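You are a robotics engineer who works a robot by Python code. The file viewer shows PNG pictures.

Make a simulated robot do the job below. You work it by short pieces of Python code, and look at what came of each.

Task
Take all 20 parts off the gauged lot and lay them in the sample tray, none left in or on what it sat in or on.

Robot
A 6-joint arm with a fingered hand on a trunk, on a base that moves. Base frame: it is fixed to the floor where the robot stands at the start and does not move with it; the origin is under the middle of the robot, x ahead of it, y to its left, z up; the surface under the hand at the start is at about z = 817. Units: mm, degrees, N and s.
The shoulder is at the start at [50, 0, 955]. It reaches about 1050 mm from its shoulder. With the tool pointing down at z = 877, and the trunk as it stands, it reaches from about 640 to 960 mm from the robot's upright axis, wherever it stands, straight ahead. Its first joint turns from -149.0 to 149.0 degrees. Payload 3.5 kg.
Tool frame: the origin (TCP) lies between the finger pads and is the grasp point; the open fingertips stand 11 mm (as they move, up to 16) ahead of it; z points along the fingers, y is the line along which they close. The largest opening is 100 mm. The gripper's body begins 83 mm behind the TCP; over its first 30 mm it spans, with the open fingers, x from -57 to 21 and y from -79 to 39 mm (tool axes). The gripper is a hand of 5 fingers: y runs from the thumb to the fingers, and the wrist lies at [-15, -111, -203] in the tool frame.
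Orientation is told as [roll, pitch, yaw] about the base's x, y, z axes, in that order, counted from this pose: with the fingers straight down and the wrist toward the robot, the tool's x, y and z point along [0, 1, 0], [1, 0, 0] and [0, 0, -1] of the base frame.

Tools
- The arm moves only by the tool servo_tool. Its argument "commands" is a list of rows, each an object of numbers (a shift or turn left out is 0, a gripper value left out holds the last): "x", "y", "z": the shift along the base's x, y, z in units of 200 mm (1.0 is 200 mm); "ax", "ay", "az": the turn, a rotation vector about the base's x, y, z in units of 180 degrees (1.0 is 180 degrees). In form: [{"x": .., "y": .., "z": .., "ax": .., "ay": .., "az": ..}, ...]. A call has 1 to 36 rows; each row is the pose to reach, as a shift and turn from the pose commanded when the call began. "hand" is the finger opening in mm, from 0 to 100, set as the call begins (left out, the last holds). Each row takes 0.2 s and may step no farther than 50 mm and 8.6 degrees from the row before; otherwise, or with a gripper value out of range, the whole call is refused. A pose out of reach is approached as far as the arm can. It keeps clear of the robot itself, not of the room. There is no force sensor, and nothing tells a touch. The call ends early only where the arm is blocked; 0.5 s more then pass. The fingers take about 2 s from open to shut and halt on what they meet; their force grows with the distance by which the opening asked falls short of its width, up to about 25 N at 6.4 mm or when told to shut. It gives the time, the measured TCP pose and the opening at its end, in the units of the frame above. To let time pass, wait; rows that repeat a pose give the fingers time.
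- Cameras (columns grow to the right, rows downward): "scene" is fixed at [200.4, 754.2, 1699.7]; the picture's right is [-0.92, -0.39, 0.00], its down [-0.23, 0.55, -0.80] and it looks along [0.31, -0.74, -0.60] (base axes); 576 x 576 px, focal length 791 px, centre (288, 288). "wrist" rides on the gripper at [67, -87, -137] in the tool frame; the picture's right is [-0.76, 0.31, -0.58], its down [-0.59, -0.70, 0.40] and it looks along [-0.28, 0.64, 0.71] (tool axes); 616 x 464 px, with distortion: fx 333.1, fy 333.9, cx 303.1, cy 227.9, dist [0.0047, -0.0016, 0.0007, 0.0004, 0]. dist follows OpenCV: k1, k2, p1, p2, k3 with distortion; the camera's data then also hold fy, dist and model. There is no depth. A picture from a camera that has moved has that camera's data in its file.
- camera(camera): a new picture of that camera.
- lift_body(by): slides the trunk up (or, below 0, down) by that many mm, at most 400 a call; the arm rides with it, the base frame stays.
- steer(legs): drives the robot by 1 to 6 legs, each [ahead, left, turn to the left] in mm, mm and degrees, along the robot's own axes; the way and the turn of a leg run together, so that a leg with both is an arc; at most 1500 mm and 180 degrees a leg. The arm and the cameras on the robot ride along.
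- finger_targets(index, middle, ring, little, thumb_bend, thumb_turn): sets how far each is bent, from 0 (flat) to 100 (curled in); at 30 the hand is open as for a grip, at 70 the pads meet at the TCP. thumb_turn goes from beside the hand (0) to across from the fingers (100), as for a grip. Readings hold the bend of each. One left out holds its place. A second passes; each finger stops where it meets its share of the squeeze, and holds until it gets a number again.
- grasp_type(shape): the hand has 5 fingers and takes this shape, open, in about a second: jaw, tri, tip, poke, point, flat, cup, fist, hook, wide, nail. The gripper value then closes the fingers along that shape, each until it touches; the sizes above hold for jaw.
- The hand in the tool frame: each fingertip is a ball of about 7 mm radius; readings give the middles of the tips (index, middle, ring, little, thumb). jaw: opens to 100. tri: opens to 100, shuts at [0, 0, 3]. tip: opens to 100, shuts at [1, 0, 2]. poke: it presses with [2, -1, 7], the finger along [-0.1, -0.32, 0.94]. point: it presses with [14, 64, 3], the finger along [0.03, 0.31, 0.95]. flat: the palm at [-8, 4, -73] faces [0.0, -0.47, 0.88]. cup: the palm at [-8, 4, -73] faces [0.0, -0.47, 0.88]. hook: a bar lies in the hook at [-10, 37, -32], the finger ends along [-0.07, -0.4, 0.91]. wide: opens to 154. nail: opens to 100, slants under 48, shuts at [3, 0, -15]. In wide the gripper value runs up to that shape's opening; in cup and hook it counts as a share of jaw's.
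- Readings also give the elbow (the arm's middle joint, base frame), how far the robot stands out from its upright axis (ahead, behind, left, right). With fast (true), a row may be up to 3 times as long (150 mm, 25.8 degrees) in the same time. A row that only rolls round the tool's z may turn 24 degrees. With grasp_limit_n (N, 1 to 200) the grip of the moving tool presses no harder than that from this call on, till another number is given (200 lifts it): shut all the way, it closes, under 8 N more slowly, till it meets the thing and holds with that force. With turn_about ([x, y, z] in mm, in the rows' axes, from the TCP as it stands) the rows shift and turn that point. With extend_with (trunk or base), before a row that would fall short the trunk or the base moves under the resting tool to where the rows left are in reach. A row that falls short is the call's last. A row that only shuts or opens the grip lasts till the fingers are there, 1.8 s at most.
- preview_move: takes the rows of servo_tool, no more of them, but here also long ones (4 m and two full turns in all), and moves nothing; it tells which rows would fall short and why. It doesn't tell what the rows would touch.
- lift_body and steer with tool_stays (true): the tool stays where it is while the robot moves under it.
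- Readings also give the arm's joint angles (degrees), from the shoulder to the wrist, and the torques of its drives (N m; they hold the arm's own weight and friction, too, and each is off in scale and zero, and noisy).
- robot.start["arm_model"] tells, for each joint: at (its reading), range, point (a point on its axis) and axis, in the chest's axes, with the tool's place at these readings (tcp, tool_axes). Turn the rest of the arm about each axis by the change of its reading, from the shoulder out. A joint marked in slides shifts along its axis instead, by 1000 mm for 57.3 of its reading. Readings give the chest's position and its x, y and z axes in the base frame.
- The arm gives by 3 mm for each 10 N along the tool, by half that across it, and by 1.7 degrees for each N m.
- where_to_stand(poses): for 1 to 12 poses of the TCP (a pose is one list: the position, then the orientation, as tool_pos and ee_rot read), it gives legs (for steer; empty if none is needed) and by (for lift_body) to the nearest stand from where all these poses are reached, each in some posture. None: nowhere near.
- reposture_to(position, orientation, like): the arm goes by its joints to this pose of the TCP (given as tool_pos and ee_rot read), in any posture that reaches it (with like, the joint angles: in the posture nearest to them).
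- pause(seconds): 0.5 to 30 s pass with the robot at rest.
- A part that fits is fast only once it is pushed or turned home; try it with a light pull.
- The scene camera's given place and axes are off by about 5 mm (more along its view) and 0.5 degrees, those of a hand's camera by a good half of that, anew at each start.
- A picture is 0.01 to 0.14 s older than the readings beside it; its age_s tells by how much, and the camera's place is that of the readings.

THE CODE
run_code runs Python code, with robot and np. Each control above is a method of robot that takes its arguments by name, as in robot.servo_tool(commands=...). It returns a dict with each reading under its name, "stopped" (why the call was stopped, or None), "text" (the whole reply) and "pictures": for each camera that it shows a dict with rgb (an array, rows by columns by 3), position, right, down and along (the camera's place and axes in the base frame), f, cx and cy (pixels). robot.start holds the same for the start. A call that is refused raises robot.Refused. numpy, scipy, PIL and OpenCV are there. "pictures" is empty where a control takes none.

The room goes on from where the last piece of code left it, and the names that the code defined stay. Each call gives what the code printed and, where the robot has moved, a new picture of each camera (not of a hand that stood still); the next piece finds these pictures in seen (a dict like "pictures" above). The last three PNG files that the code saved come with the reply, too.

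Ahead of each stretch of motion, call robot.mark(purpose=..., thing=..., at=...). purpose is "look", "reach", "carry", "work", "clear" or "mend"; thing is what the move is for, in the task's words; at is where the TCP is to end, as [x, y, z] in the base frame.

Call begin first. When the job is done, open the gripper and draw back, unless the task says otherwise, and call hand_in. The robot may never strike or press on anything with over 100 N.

Request:
begin()

```text
The code runs in /workdir/runs/start0.
t: 0.0
tool_pos: [547.4, -500.0, 1100.3]
ee_rot: [0.0, 0.0, 0.0]
finger_gap: 99.9
shape: jaw
bend: [30.0, 30.0, 30.0, 30.0, 30.0, 98.0]
fingertips: [[6.5, 54.5, -0.2], [-11.0, 57.2, 4.3], [-27.4, 57.1, -0.5], [-42.8, 53.3, -20.5], [-0.1, -58.0, 3.3]]
joint angles: [53.0, 118.4, 0.0, 14.5, 28.8, -93.5, -44.7]
joint torques: [-1.32, 18.92, 0.27, 14.42, 0.61, 0.44, 0.0]
elbow: [386.3, -443.7, 1256.2]
trunk travel left (down, up): [-450.0, 260.0]
robot x, y, heading: [2.3, 3.2, -0.0]
stands out: [619.0, 310.0, 310.0, 568.0]
chest position: [-1.3, -0.4, 955.5]
chest axes: [[1.0, 0.0, 0.001], [0.0, 1.0, 0.0005], [-0.001, -0.0005, 1.0]]
at 0 s; pictures: scene, wrist
```

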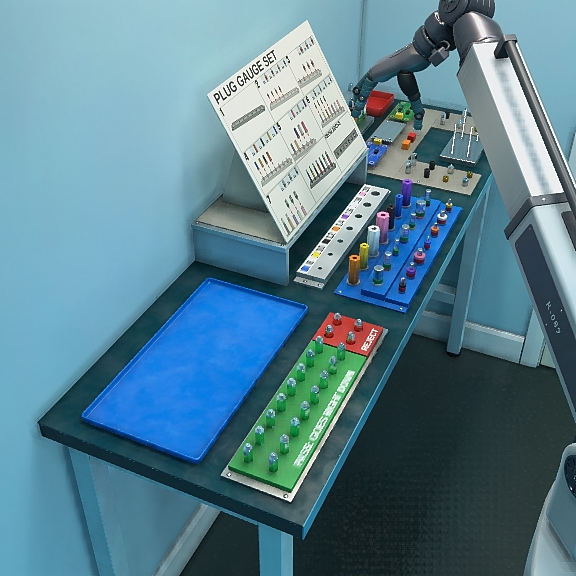

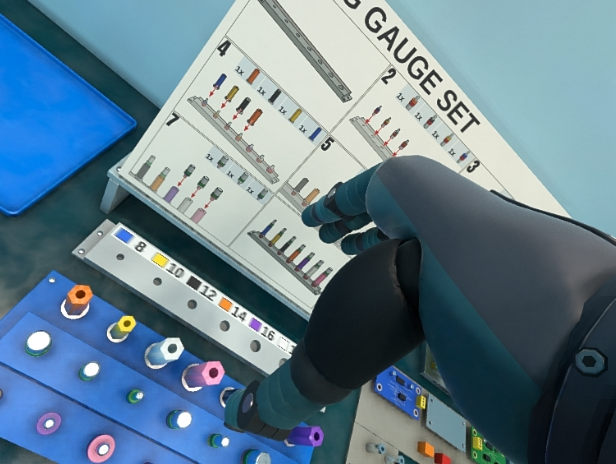

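```python
from PIL import Image
import cv2, json
s=robot.start
for k,v in s.items():
    if k not in('pictures','text'): print(k,v)
for k,p in s['pictures'].items():
    print(k,{a:b for a,b in p.items() if a!='rgb'})
im=s['pictures']['scene']['rgb']
Image.fromarray(im).crop((200,290,410,510)).resize((1260,1320),Image.LANCZOS).save('a.png')
Image.fromarray(im).resize((1152,1152),Image.LANCZOS).save('b.png')
```

```text
stopped None
t 0.0
tool_pos [547.4, -500.0, 1100.3]
ee_rot [0.0, 0.0, 0.0]
finger_gap 99.9
shape jaw
bend [30.0, 30.0, 30.0, 30.0, 30.0, 98.0]
fingertips [[6.5, 54.5, -0.2], [-11.0, 57.2, 4.3], [-27.4, 57.1, -0.5], [-42.8, 53.3, -20.5], [-0.1, -58.0, 3.3]]
joint angles [53.0, 118.4, 0.0, 14.5, 28.8, -93.5, -44.7]
joint torques [-1.32, 18.92, 0.27, 14.42, 0.61, 0.44, 0.0]
elbow [386.3, -443.7, 1256.2]
trunk travel left (down, up) [-450.0, 260.0]
robot x, y, heading [2.3, 3.2, -0.0]
stands out [619.0, 310.0, 310.0, 568.0]
chest position [-1.3, -0.4, 955.5]
chest axes [[1.0, 0.0, 0.001], [0.0, 1.0, 0.0005], [-0.001, -0.0005, 1.0]]
arm_model {'at': [52.96, 118.41, 0.0, 14.5, 28.76, -93.51, -44.7], 'range': [[-147.0, 147.0], [38.0, 138.0], [0.0, 0.0], [0.0, 19.0], [-164.0, 164.0], [-115.0, 115.0], [-172.0, 172.0]], 'point': [[50.8, 0.4, -129.7], [50.9, 0.5, 0.3], [241.8, -252.2, 171.5], [386.7, -443.9, 301.4], [386.7, -443.9, 301.4], [439.7, -514.1, 349.0], [478.7, -514.1, 297.0]], 'axis': [[-0.001, -0.0005, -1.0], [-0.7982, -0.6024, 0.001], [0.0, 0.0, 0.0], [0.5303, -0.7018, 0.4757], [0.5303, -0.7018, 0.4757], [-0.5622, -0.711, -0.4223], [0.601, -0.0005, -0.7993]], 'slides': [False, False, False, True, False, False, False], 'tcp': [550.7, -499.2, 145.9], 'tool_axes': [[0.0001, 1.0, -0.0005], [1.0, -0.0001, -0.001], [-0.001, -0.0005, -1.0]]}
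scene {'position': array([ 200.4,  754.2, 1699.7]), 'right': array([-0.9209, -0.3898,  0.    ]), 'down': array([-0.2345,  0.554 , -0.7988]), 'along': array([ 0.3114, -0.7356, -0.6016]), 'f': 791.3, 'cx': 288.0, 'cy': 288.0, 'age_s': 0.041}
wrist {'position': array([ 461.1, -434.5, 1239. ]), 'right': array([ 0.3073, -0.757 ,  0.5765]), 'down': array([-0.703 , -0.589 , -0.3986]), 'along': array([ 0.6414, -0.2828, -0.7132]), 'f': 333.1, 'cx': 303.1, 'cy': 227.9, 'fy': 333.9, 'dist': array([ 0.0047, -0.0016,  0.0007,  0.0004,  0.    ]), 'model': 'radial', 'age_s': 0.04}
at 0 s; pictures: a.png, b.png
```

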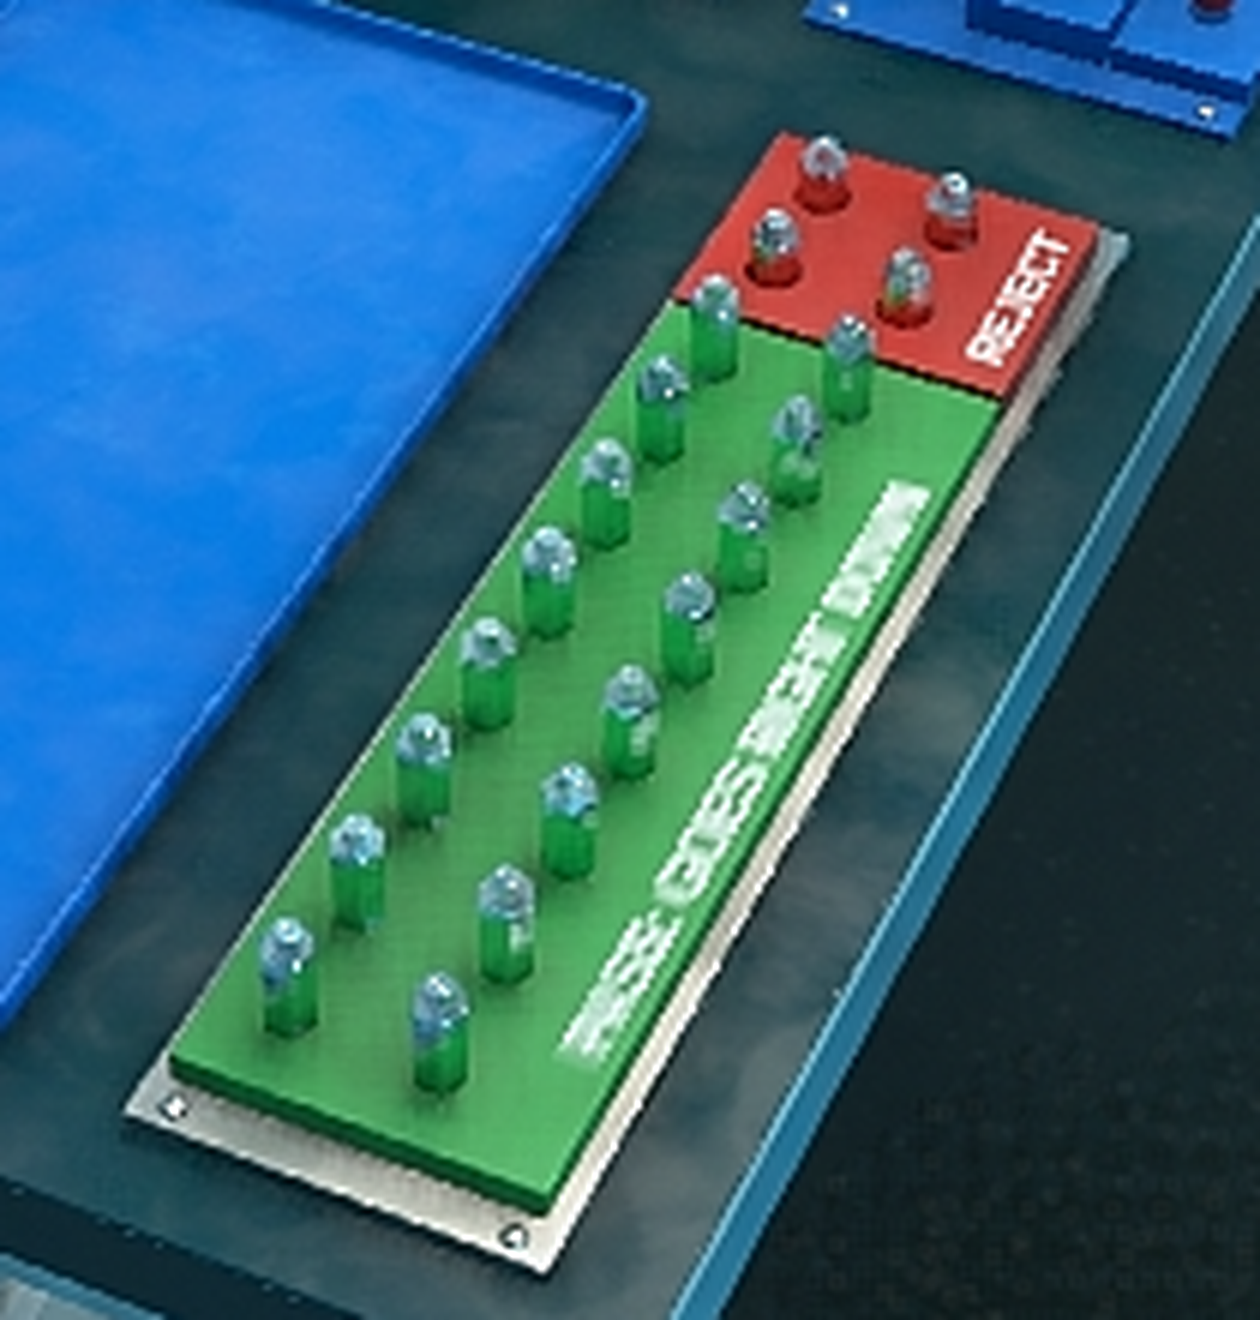

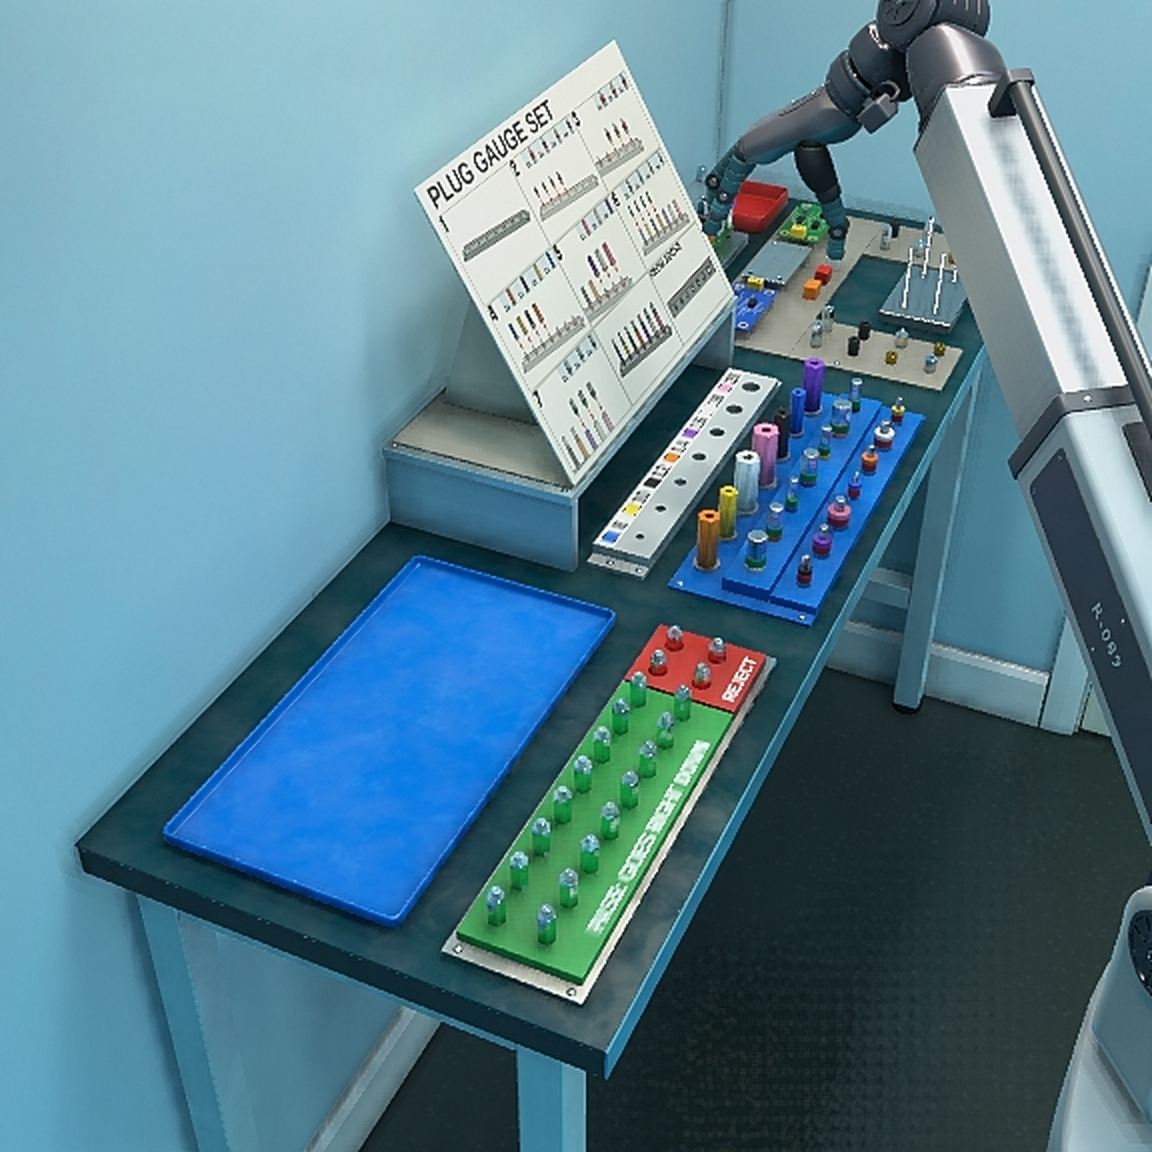

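```python
def ray(p,u,v):
    if 'dist' in p:
        K=np.array([[p['f'],0,p['cx']],[0,p['fy'],p['cy']],[0,0,1]])
        x,y=cv2.undistortPoints(np.array([[[u,v]]],float),K,np.array(p['dist'],float))[0,0]
    else:
        x=(u-p['cx'])/p['f'];y=(v-p['cy'])/p['f']
    d=np.array(p['along'])+x*np.array(p['right'])+y*np.array(p['down'])
    return np.array(p['position'],float),d/np.linalg.norm(d)
def bp(p,u,v,z):
    o,d=ray(p,u,v); return o+d*(z-o[2])/d[2]
def proj(p,P):
    P=np.atleast_2d(P)-np.array(p['position'])
    c=np.stack([P@p['right'],P@p['down'],P@p['along']],1)
    if 'dist' in p:
        K=np.array([[p['f'],0,p['cx']],[0,p['fy'],p['cy']],[0,0,1]])
        return cv2.projectPoints(c,np.zeros(3),np.zeros(3),K,np.array(p['dist'],float))[0][:,0]
    return np.stack([p['cx']+p['f']*c[:,0]/c[:,2],p['cy']+p['f']*c[:,1]/c[:,2]],1)
S0=s['pictures']['scene'];W0=s['pictures']['wrist']
def A(x,y): return (200+x/6,290+y/6)
for n,(x,y) in dict(plate_nl=(125,1112),plate_nr=(545,1272),plate_fr=(1130,238)).items(): print(n,bp(S0,*A(x,y),820).round(1))
for n,(x,y) in dict(g_nl=(170,1055),g_nr=(548,1198),r_fr=(1100,222),r_fl=(782,132)).items(): print(n,bp(S0,*A(x,y),830).round(1))
bases=[(290,1018),(357,912),(424,808),(488,712),(548,620),(606,532),(661,448),(714,365),(773,268),(823,195),(441,1076),(506,966),(568,862),(630,762),(688,668),(742,576),(796,490),(847,406),(903,308),(951,232)]
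for b in bases: print(bp(S0,*A(*b),830).round(1))
for n,(x,y) in dict(t1=(165,832),t2=(398,921),t3=(615,611),t4=(418,556)).items(): print(n,bp(S0,x/2,y/2,830).round(1))
for n,(x,y) in dict(t1=(78,846),t2=(606,1052),t3=(985,345),t4=(390,522),sh=(577,570)).items(): print('table',n,bp(S0,x/2,y/2,817).round(1))
Image.fromarray(W0['rgb']).resize((1232,928),Image.LANCZOS).save('a.png')
Image.fromarray(im).crop((235,420,305,485)).resize((1120,1040),Image.BICUBIC).save('b.png')
Image.fromarray(im).crop((305,300,375,365)).resize((1120,1040),Image.BICUBIC).save('c.png')
```

```text
plate_nl [572.  118.5 820. ]
plate_nr [463.7 122.5 820. ]
plate_fr [ 449.5 -278.8  820. ]
g_nl [565.8 106.5 830. ]
g_nr [468.  110.4 830. ]
r_fr [ 456.7 -270.6  830. ]
r_fl [ 554.8 -273.7  830. ]
[544.6  85.4 830. ]
[543.8  49.1 830. ]
[542.7  11.7 830. ]
[541.1 -24.6 830. ]
[539.8 -60.9 830. ]
[538.4 -97.2 830. ]
[ 537.1 -133.2  830. ]
[ 536.1 -170.2  830. ]
[ 535.6 -215.2  830. ]
[ 533.8 -251.1  830. ]
[504.7  87.5 830. ]
[503.9  50.8 830. ]
[503.   14.3 830. ]
[501.5 -22.6 830. ]
[500.2 -58.9 830. ]
[499.4 -95.7 830. ]
[ 497.8 -131.9  830. ]
[ 496.6 -168.7  830. ]
[ 496.1 -213.2  830. ]
[ 494.5 -249.8  830. ]
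t1 [810.4 105.9 830. ]
t2 [608.3 114.  830. ]
t3 [ 598.6 -275.2  830. ]
t4 [ 797.8 -280.4  830. ]
table t1 [871.7 134.  817. ]
table t2 [434.7 149.9 817. ]
table t3 [ 396.3 -915.1  817. ]
table t4 [ 857.6 -335.   817. ]
table sh [ 660.1 -334.   817. ]
at 0 s; pictures: a.png, b.png, c.png
```

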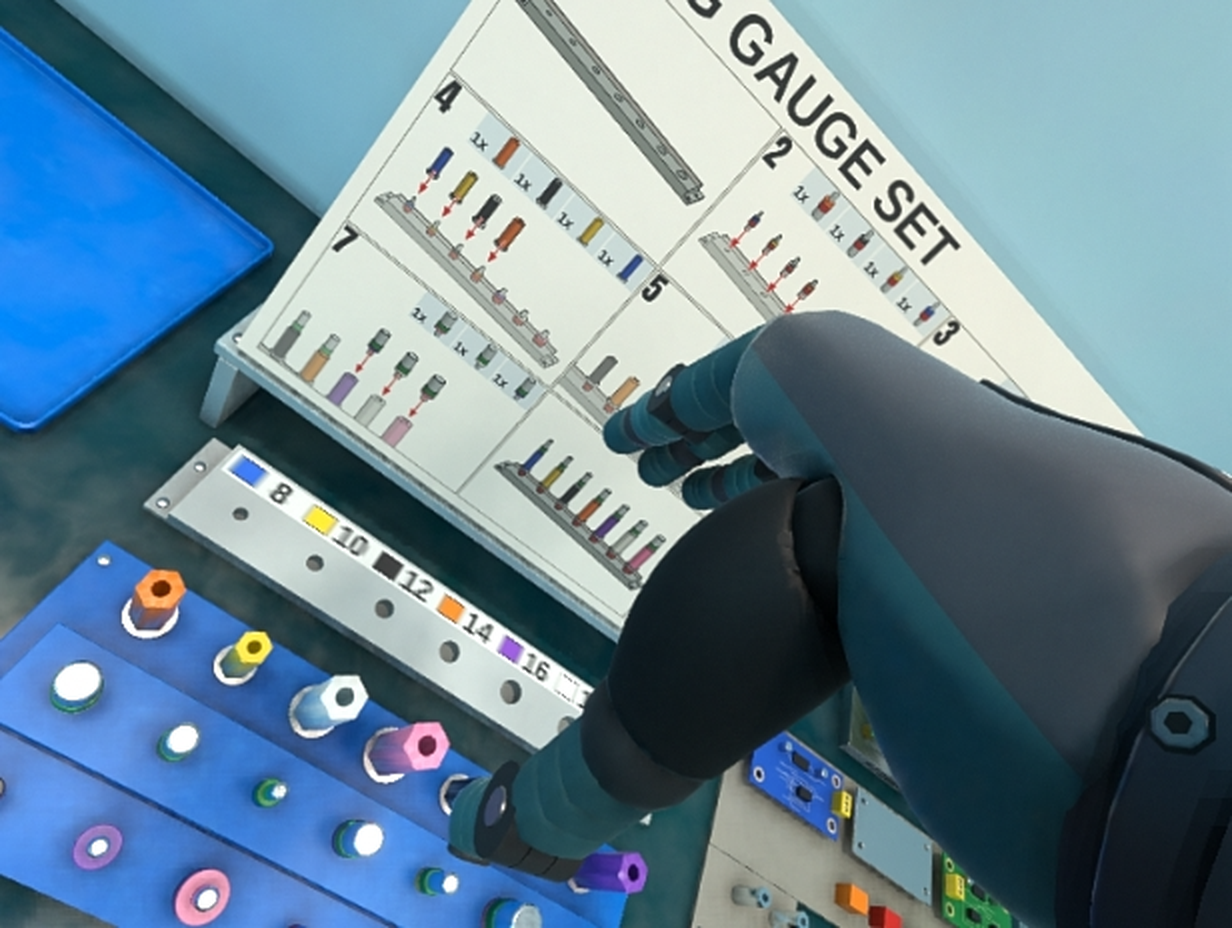

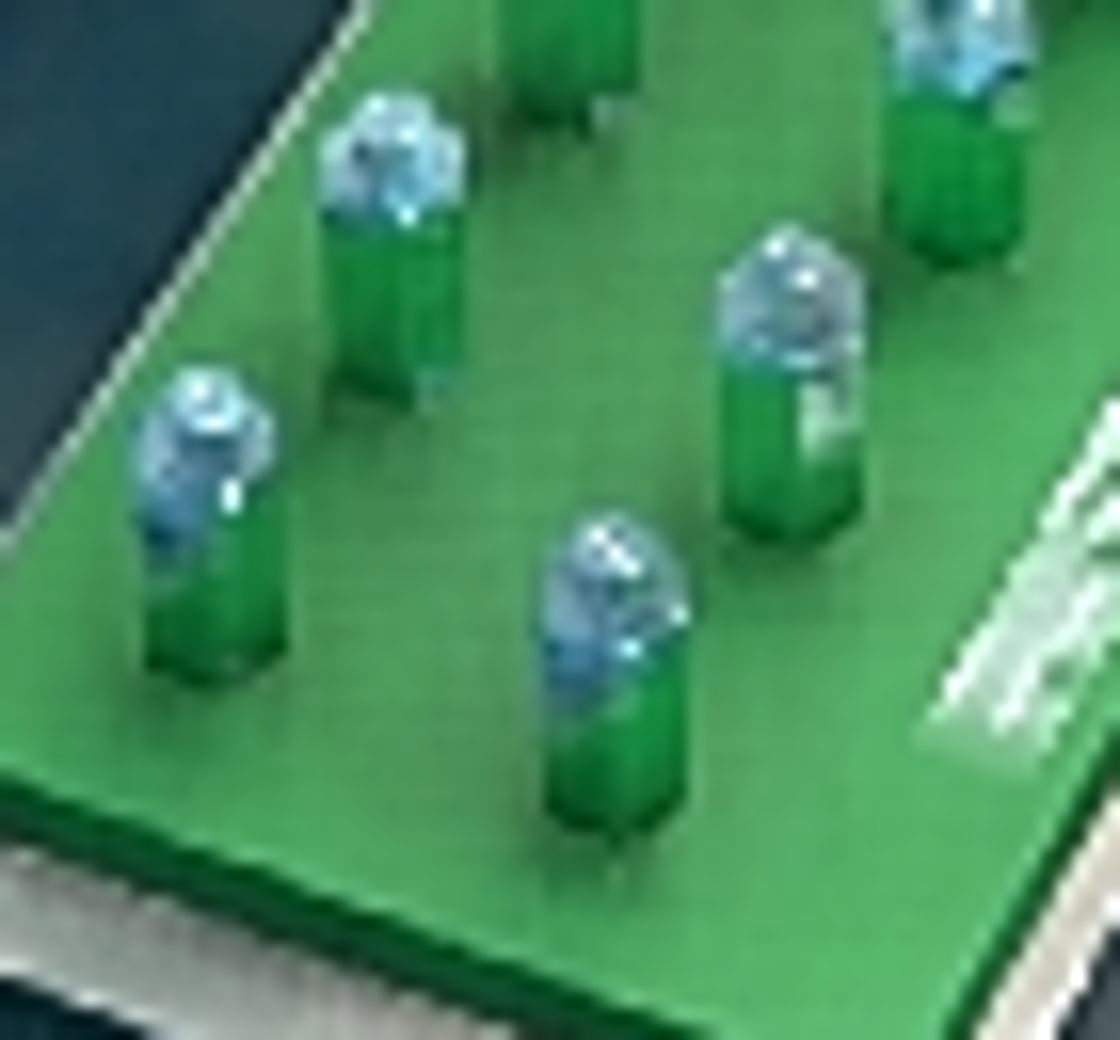

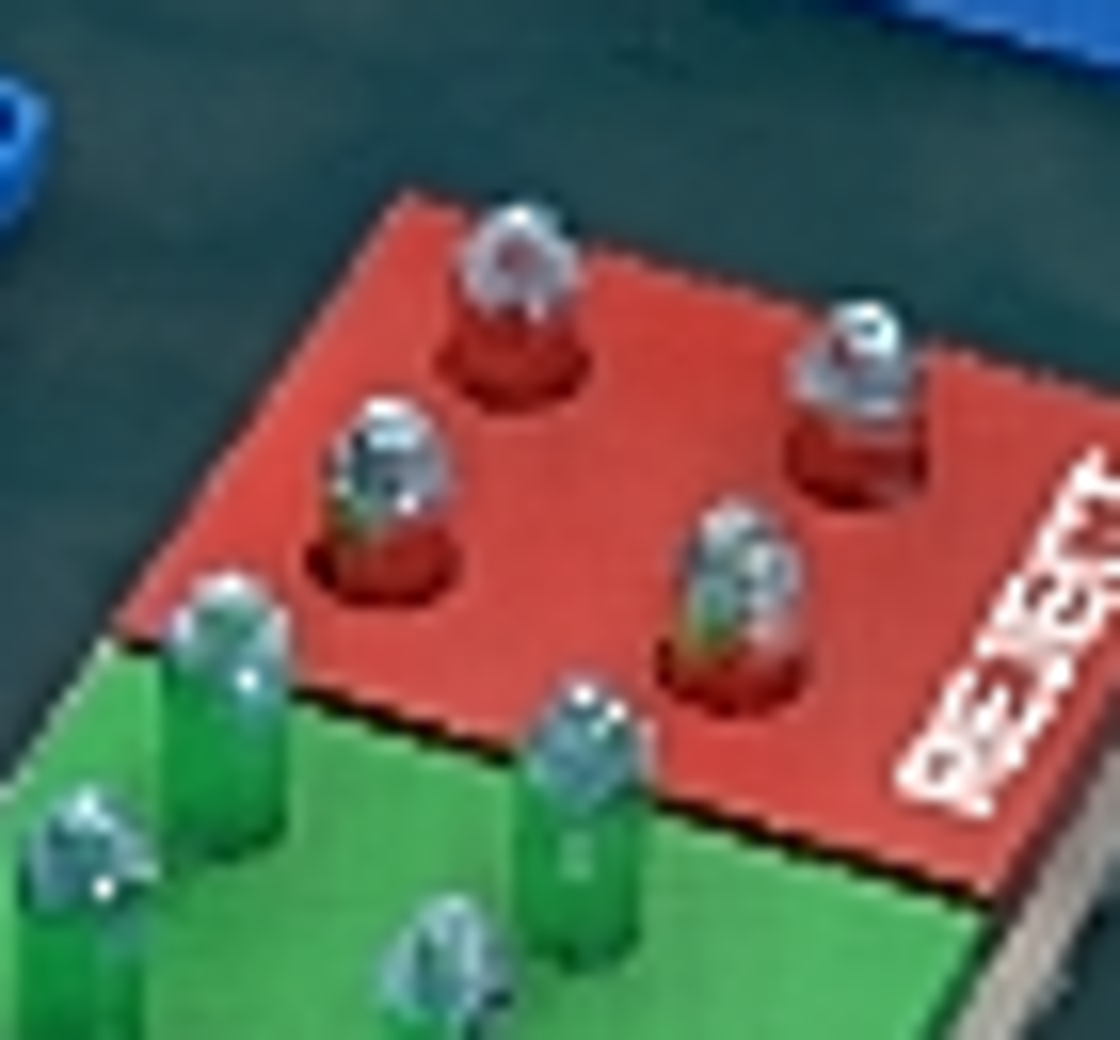

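```python
poses=[[505,87,845,0,0,0],[545,87,845,0,0,0],[495,-250,840,0,0,0],[500,-80,845,0,0,0],[500,-80,920,0,0,0],[640,80,835,0,0,0],[760,80,835,0,0,0],[760,-240,835,0,0,0],[640,-240,900,0,0,0]]
r=robot.where_to_stand(poses=poses);print(r['text'])
for P in poses[:6]:
    d=(np.array(P[:3])-np.array(s['tool_pos']))/200
    r=robot.preview_move(commands=[dict(x=d[0],y=d[1],z=d[2])]);print(P,r['text'])
```

```text
legs: None
by: None
[505, 87, 845, 0, 0, 0] would fall short: row 1 (row 1: joint 3 at its end (1 is at the shoulder); short by 326.0 mm and 0.0 degrees; the last pose is in reach with the trunk moved by -250.0 mm; with extend_with the robot looks for a place from which the rows are in reach)
fingertips at the last pose, as now bent (base frame): [[562.0, 93.0, 846.0], [564.0, 76.0, 842.0], [564.0, 59.0, 846.0], [560.0, 44.0, 867.0], [449.0, 87.0, 843.0]]
[545, 87, 845, 0, 0, 0] would fall short: row 1 (row 1: joint 3 at its end (1 is at the shoulder); short by 295.0 mm and 0.0 degrees; the last pose is in reach with the trunk moved by -200.0 mm; with extend_with the robot looks for a place from which the rows are in reach)
fingertips at the last pose, as now bent (base frame): [[602.0, 93.0, 846.0], [604.0, 76.0, 842.0], [604.0, 59.0, 846.0], [600.0, 44.0, 867.0], [489.0, 87.0, 843.0]]
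[495, -250, 840, 0, 0, 0] would fall short: row 1 (row 1: joint 3 at its end (1 is at the shoulder); short by 68.0 mm and 0.0 degrees; the last pose is in reach with the trunk moved by -150.0 mm; with extend_with the robot looks for a place from which the rows are in reach)
fingertips at the last pose, as now bent (base frame): [[552.0, -244.0, 841.0], [554.0, -261.0, 837.0], [554.0, -278.0, 841.0], [550.0, -293.0, 862.0], [439.0, -250.0, 838.0]]
[500, -80, 845, 0, 0, 0] would fall short: row 1 (row 1: joint 3 at its end (1 is at the shoulder); short by 197.0 mm and 0.0 degrees; the last pose is in reach with the trunk moved by -250.0 mm; with extend_with the robot looks for a place from which the rows are in reach)
fingertips at the last pose, as now bent (base frame): [[557.0, -74.0, 846.0], [559.0, -91.0, 842.0], [559.0, -108.0, 846.0], [555.0, -123.0, 867.0], [444.0, -80.0, 843.0]]
[500, -80, 920, 0, 0, 0] would fall short: row 1 (row 1: joint 3 at its end (1 is at the shoulder); short by 155.0 mm and 0.0 degrees; the last pose is in reach with the trunk moved by -200.0 mm; with extend_with the robot looks for a place from which the rows are in reach)
fingertips at the last pose, as now bent (base frame): [[557.0, -74.0, 921.0], [559.0, -91.0, 917.0], [559.0, -108.0, 921.0], [555.0, -123.0, 942.0], [444.0, -80.0, 918.0]]
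[640, 80, 835, 0, 0, 0] every row is in reach
fingertips at the last pose, as now bent (base frame): [[697.0, 86.0, 836.0], [699.0, 69.0, 832.0], [699.0, 52.0, 836.0], [695.0, 37.0, 857.0], [584.0, 80.0, 833.0]]
at 0 s; pictures: scene, wrist
```

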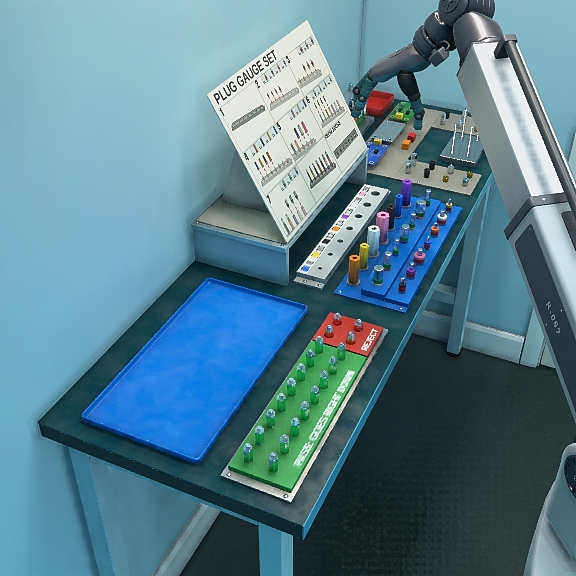

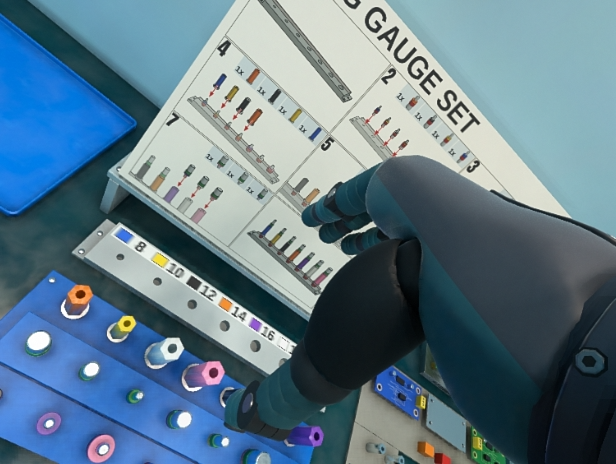

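```python
robot.mark(purpose="reach",thing="parts on the gauged lot",at=[495,-250,960])
r=robot.steer(legs=[[-160,0,0]]);print(r['text'])
r=robot.grasp_type(shape='tip');print(r['text'])
```

```text
t: 1.7
tool_pos: [388.8, -497.7, 1101.5]
ee_rot: [0.0, -0.1, 0.3]
finger_gap: 99.9
shape: jaw
bend: [30.0, 30.0, 30.0, 30.0, 30.0, 98.0]
fingertips: [[6.5, 54.5, -0.2], [-11.0, 57.2, 4.3], [-27.4, 57.1, -0.5], [-42.8, 53.3, -20.5], [-0.1, -58.0, 3.3]]
joint angles: [53.0, 118.4, 0.0, 14.5, 28.8, -93.5, -44.7]
joint torques: [-0.97, 18.87, 0.32, 13.93, 0.53, 0.49, 0.03]
elbow: [223.3, -444.3, 1256.2]
trunk travel left (down, up): [-450.0, 260.0]
robot x, y, heading: [-164.4, 0.1, 0.2]
stands out: [619.0, 331.0, 310.0, 568.0]
chest position: [-164.5, 0.7, 954.5]
chest axes: [[1.0, 0.0049, 0.0012], [-0.0049, 1.0, 0.0005], [-0.0012, -0.0005, 1.0]]
t: 2.6
tool_pos: [388.8, -497.8, 1101.2]
ee_rot: [0.0, -0.1, 0.3]
finger_gap: 99.6
shape: tip
bend: [30.0, 87.0, 91.0, 91.0, 29.0, 98.0]
fingertips: [[0.8, 55.2, -0.7], [-8.6, -7.9, -25.8], [-24.6, -15.7, -37.4], [-34.7, -13.8, -40.3], [-0.1, -58.0, 3.3]]
joint angles: [53.0, 118.4, 0.0, 14.5, 28.8, -93.5, -44.7]
joint torques: [-1.49, 19.07, 0.37, 13.85, 0.5, 0.4, -0.02]
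elbow: [226.5, -445.6, 1257.2]
trunk travel left (down, up): [-450.0, 260.0]
robot x, y, heading: [-163.9, 0.1, 0.2]
stands out: [613.0, 331.0, 310.0, 568.0]
chest position: [-161.4, 0.2, 954.5]
chest axes: [[1.0, 0.0049, 0.001], [-0.0049, 1.0, 0.0005], [-0.001, -0.0005, 1.0]]
at 3 s; pictures: scene, wrist
```

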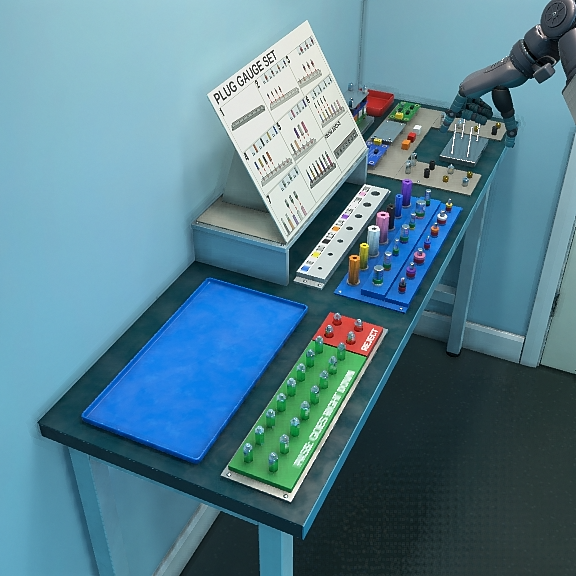

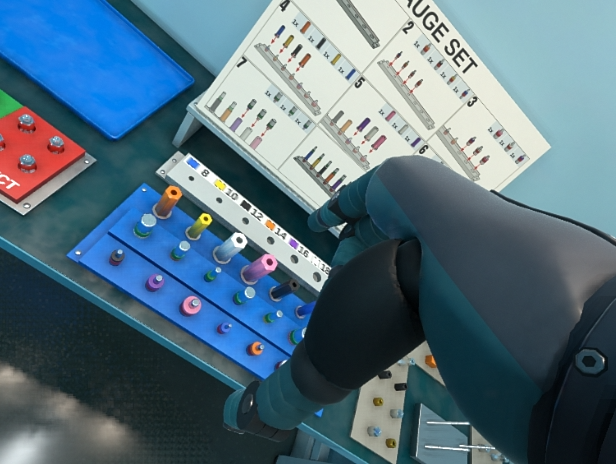

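```python
from scipy.spatial.transform import Rotation as Rot
R0=np.array([[0,1,0],[1,0,0],[0,0,-1.]]).T
last=r
W1=seen['wrist']
def Rof(e): return Rot.from_euler('xyz',e,degrees=True)
cmd_p=np.array(r['tool_pos'],float); cmd_R=Rof(r['ee_rot'])
def send(pts,rots=None,hand=None,**kw):
    """pts: absolute commanded TCP points, one per row"""
    global cmd_p,cmd_R,last
    rows=[]
    for i,p in enumerate(pts):
        d=(np.array(p,float)-cmd_p)/200
        row=dict(x=float(d[0]),y=float(d[1]),z=float(d[2]))
        if rots is not None:
            a=(rots[i]*cmd_R.inv()).as_rotvec(degrees=True)/180
            row.update(ax=float(a[0]),ay=float(a[1]),az=float(a[2]))
        rows.append(row)
    if hand is not None: kw['hand']=float(hand)
    r=robot.servo_tool(commands=rows,**kw)
    cmd_p=np.array(pts[-1],float)
    if rots is not None: cmd_R=rots[-1]
    last=r
    if r['stopped']: print('STOPPED',r['stopped'],r['text'])
    return r
def line(p,e=None,step=40,hand=None,**kw):
    p=np.array(p,float); R1=cmd_R if e is None else Rof(e)
    rv=(R1*cmd_R.inv()).as_rotvec(degrees=True)
    n=int(max(1,np.ceil(np.linalg.norm(p-cmd_p)/step),np.ceil(np.linalg.norm(rv)/7)))
    ts=np.arange(1,n+1)/n
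    return send([cmd_p+(p-cmd_p)*t for t in ts],[Rot.from_rotvec(rv*t,degrees=True)*cmd_R for t in ts],hand=hand,**kw)
def brief(r): print('t',r['t'],'pos',r['tool_pos'],'rot',r['ee_rot'],'gap',r['finger_gap'],'tips',r['fingertips'][0],r['fingertips'][4],'stopped',r['stopped'])
robot.mark(purpose="reach",thing="first part on the red field of the gauged lot",at=[495,-245,930])
r=line([495,-245,930],[0,0,0],hand=32);print(r['text'])
W2=r['pictures']['wrist']
Image.fromarray(W2['rgb']).resize((1540,1160),Image.LANCZOS).save('a.png')
```

```text
t: 4.9
tool_pos: [496.0, -244.3, 929.0]
ee_rot: [-0.1, 0.0, 0.3]
finger_gap: 31.0
shape: tip
bend: [60.0, 92.0, 94.0, 96.0, 58.0, 100.0]
fingertips: [[0.5, 19.4, 3.4], [-8.3, -12.1, -32.8], [-23.7, -16.2, -40.6], [-34.2, -15.9, -48.4], [0.6, -21.1, 1.6]]
joint angles: [27.8, 107.4, 0.0, 6.2, 16.9, -74.4, -27.5]
joint torques: [-0.85, 17.53, 0.18, 9.43, 0.41, 0.63, -0.08]
elbow: [301.0, -214.4, 1098.9]
joints allow a turn about the tool's z of: [120.0, -30.0]
trunk travel left (down, up): [-450.0, 260.0]
robot x, y, heading: [-163.9, 0.1, 0.2]
stands out: [698.0, 331.0, 310.0, 311.0]
chest position: [-162.0, 0.6, 955.1]
chest axes: [[1.0, 0.0048, 0.0007], [-0.0048, 1.0, -0.0001], [-0.0007, 0.0001, 1.0]]
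Traceback (most recent call last):
  File "code5", line 35, in <module>
    W2=r['pictures']['wrist']
       ~~~~~~~~~~~~~^^^^^^^^^
KeyError: 'wrist'
at 5 s; pictures: scene, wrist
```

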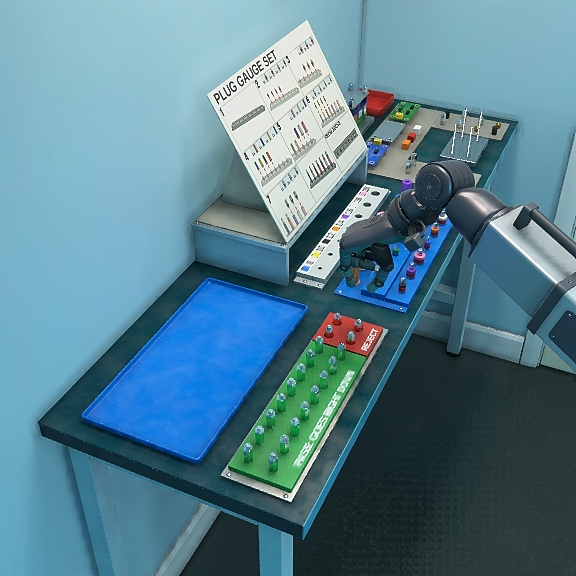

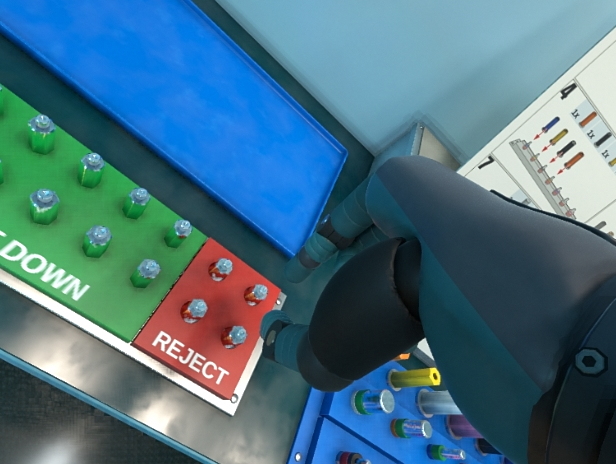

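```python
W2=seen['wrist'];S2=seen['scene']
print({a:b for a,b in W2.items() if a!='rgb'})
def crop(p,box,k,name): 
    I=Image.fromarray(p['rgb']).crop(box); I.resize((I.width*k,I.height*k),Image.BICUBIC).save(name)
crop(W2,(120,200,300,370),7,'a.png')
crop(W2,(10,100,170,270),7,'b.png')
crop(W1,(0,80,110,220),8,'c.png')
```

```text
{'position': array([ 408.4, -178.4, 1065.1]), 'right': array([ 0.3087, -0.7556,  0.5778]), 'down': array([-0.7006, -0.5916, -0.3991]), 'along': array([ 0.6433, -0.2815, -0.7119]), 'f': 333.1, 'cx': 303.1, 'cy': 227.9, 'fy': 333.9, 'dist': array([ 0.0047, -0.0016,  0.0007,  0.0004,  0.    ]), 'model': 'radial', 'age_s': 0.056}
at 5 s; pictures: a.png, b.png, c.png
```

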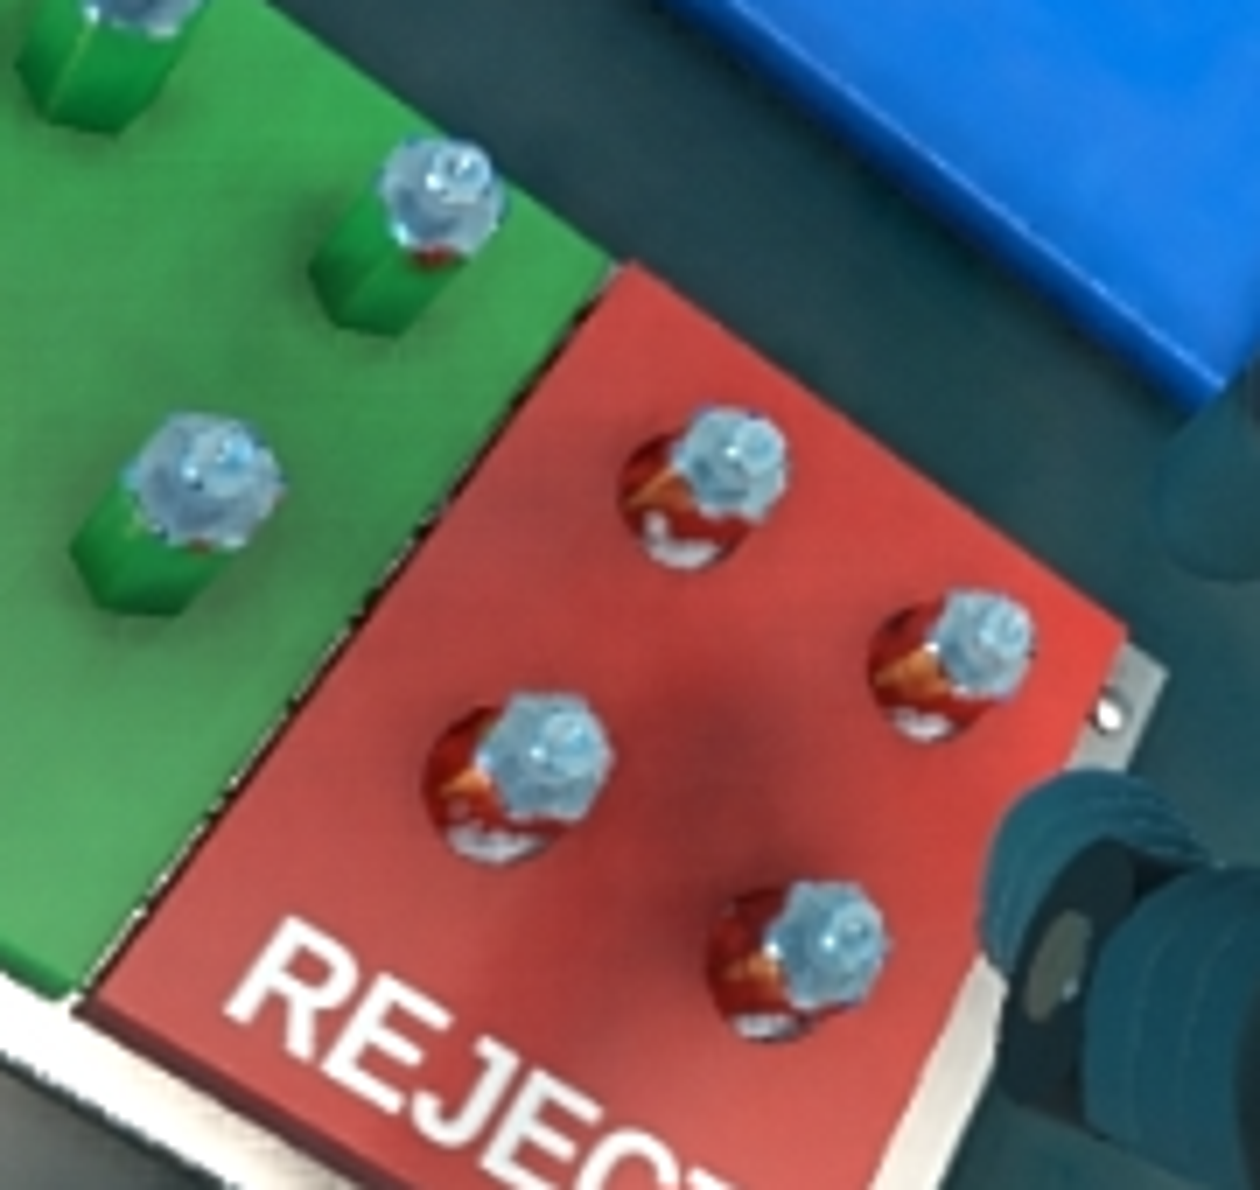

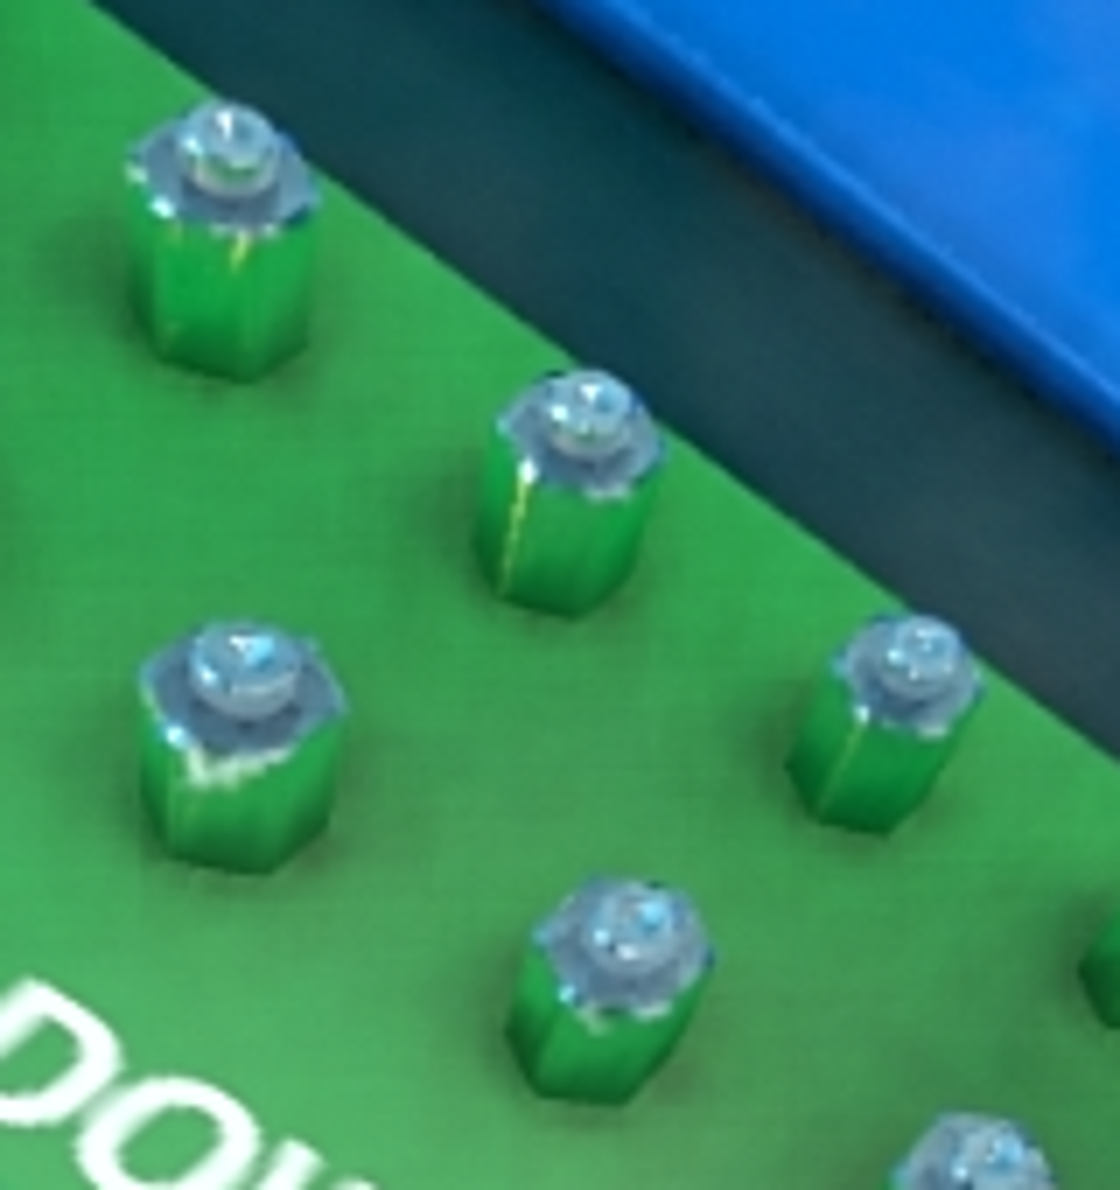

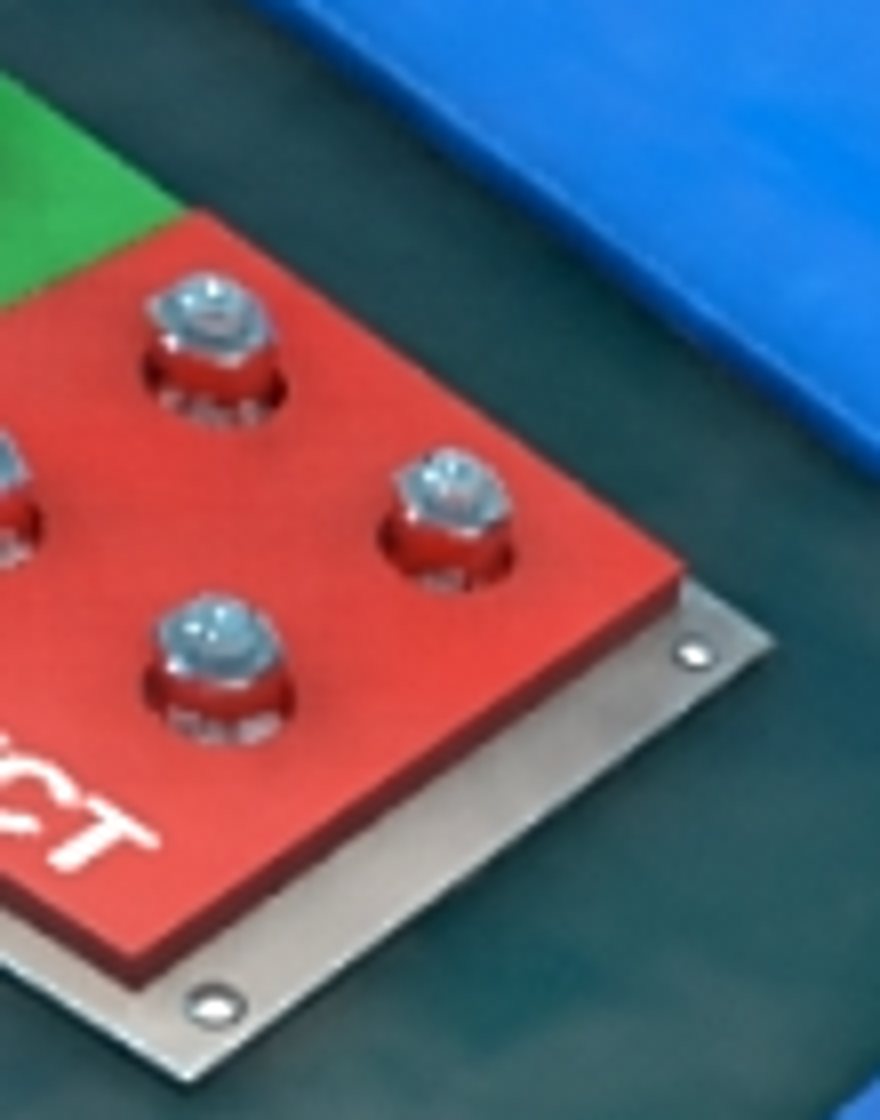

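```python
def tri(obs):
    Am=np.zeros((3,3));b=np.zeros(3);rs=[]
    for p,(u,v) in obs:
        o,d=ray(p,u,v);M=np.eye(3)-np.outer(d,d);Am+=M;b+=M@o;rs.append((o,M))
    X=np.linalg.solve(Am,b)
    return X,[round(float(np.linalg.norm(M@(X-o))),1) for o,M in rs]
a2=lambda x,y:(120+x/7-.5,200+y/7-.5)
c1=lambda x,y:(x/8-.5,80+y/8-.5)
F={'rc1':(a2(632,260),c1(197,208)),'rc2':(a2(1128,630),c1(686,568)),'bc':(a2(1168,675),c1(776,642)),'screw':(a2(1108,714),c1(695,654)),
'Rfi':(a2(730,465),c1(211,320)),'Rfo':(a2(982,645),c1(453,495)),'Rno':(a2(826,945),c1(219,641))}
for k,(u2,u1) in F.items():
    X,e=tri([(W2,u2),(W1,u1)]);print(k,X.round(1),e, 'scene px',proj(S0,X).round(1))
crop(W2,(190,330,290,430),10,'a.png')
crop(W2,(250,180,370,370),7,'b.png')
crop(S2,(290,290,400,380),11,'c.png')
print(proj(W2,np.array(last['tool_pos'])+np.array(last['fingertips'])@R0.T))
```

```text
rc1 [ 559.  -202.3  817.4] [0.2, 0.2] scene px [[313.  341.4]]
rc2 [ 558.1 -281.5  814.7] [0.1, 0.1] scene px [[329.8 315.7]]
bc [ 563.3 -294.5  802.8] [0.1, 0.1] scene px [[329.4 316. ]]
screw [ 552.9 -288.5  803.1] [0.0, 0.0] scene px [[333.7 319.2]]
Rfi [ 537.5 -222.9  829.6] [0.1, 0.1] scene px [[329.4 331.9]]
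Rfo [ 537.  -259.5  828.6] [0.0, 0.0] scene px [[337.  319.8]]
Rno [ 497.6 -258.2  828.6] [0.0, 0.0] scene px [[358.3 326. ]]
[[306.39475181 262.63409562]
 [348.99998922 303.22697573]
 [385.9688445  326.68634251]
 [418.05365651 335.54701045]
 [282.81229028 326.57522869]]
at 5 s; pictures: a.png, b.png, c.png
```

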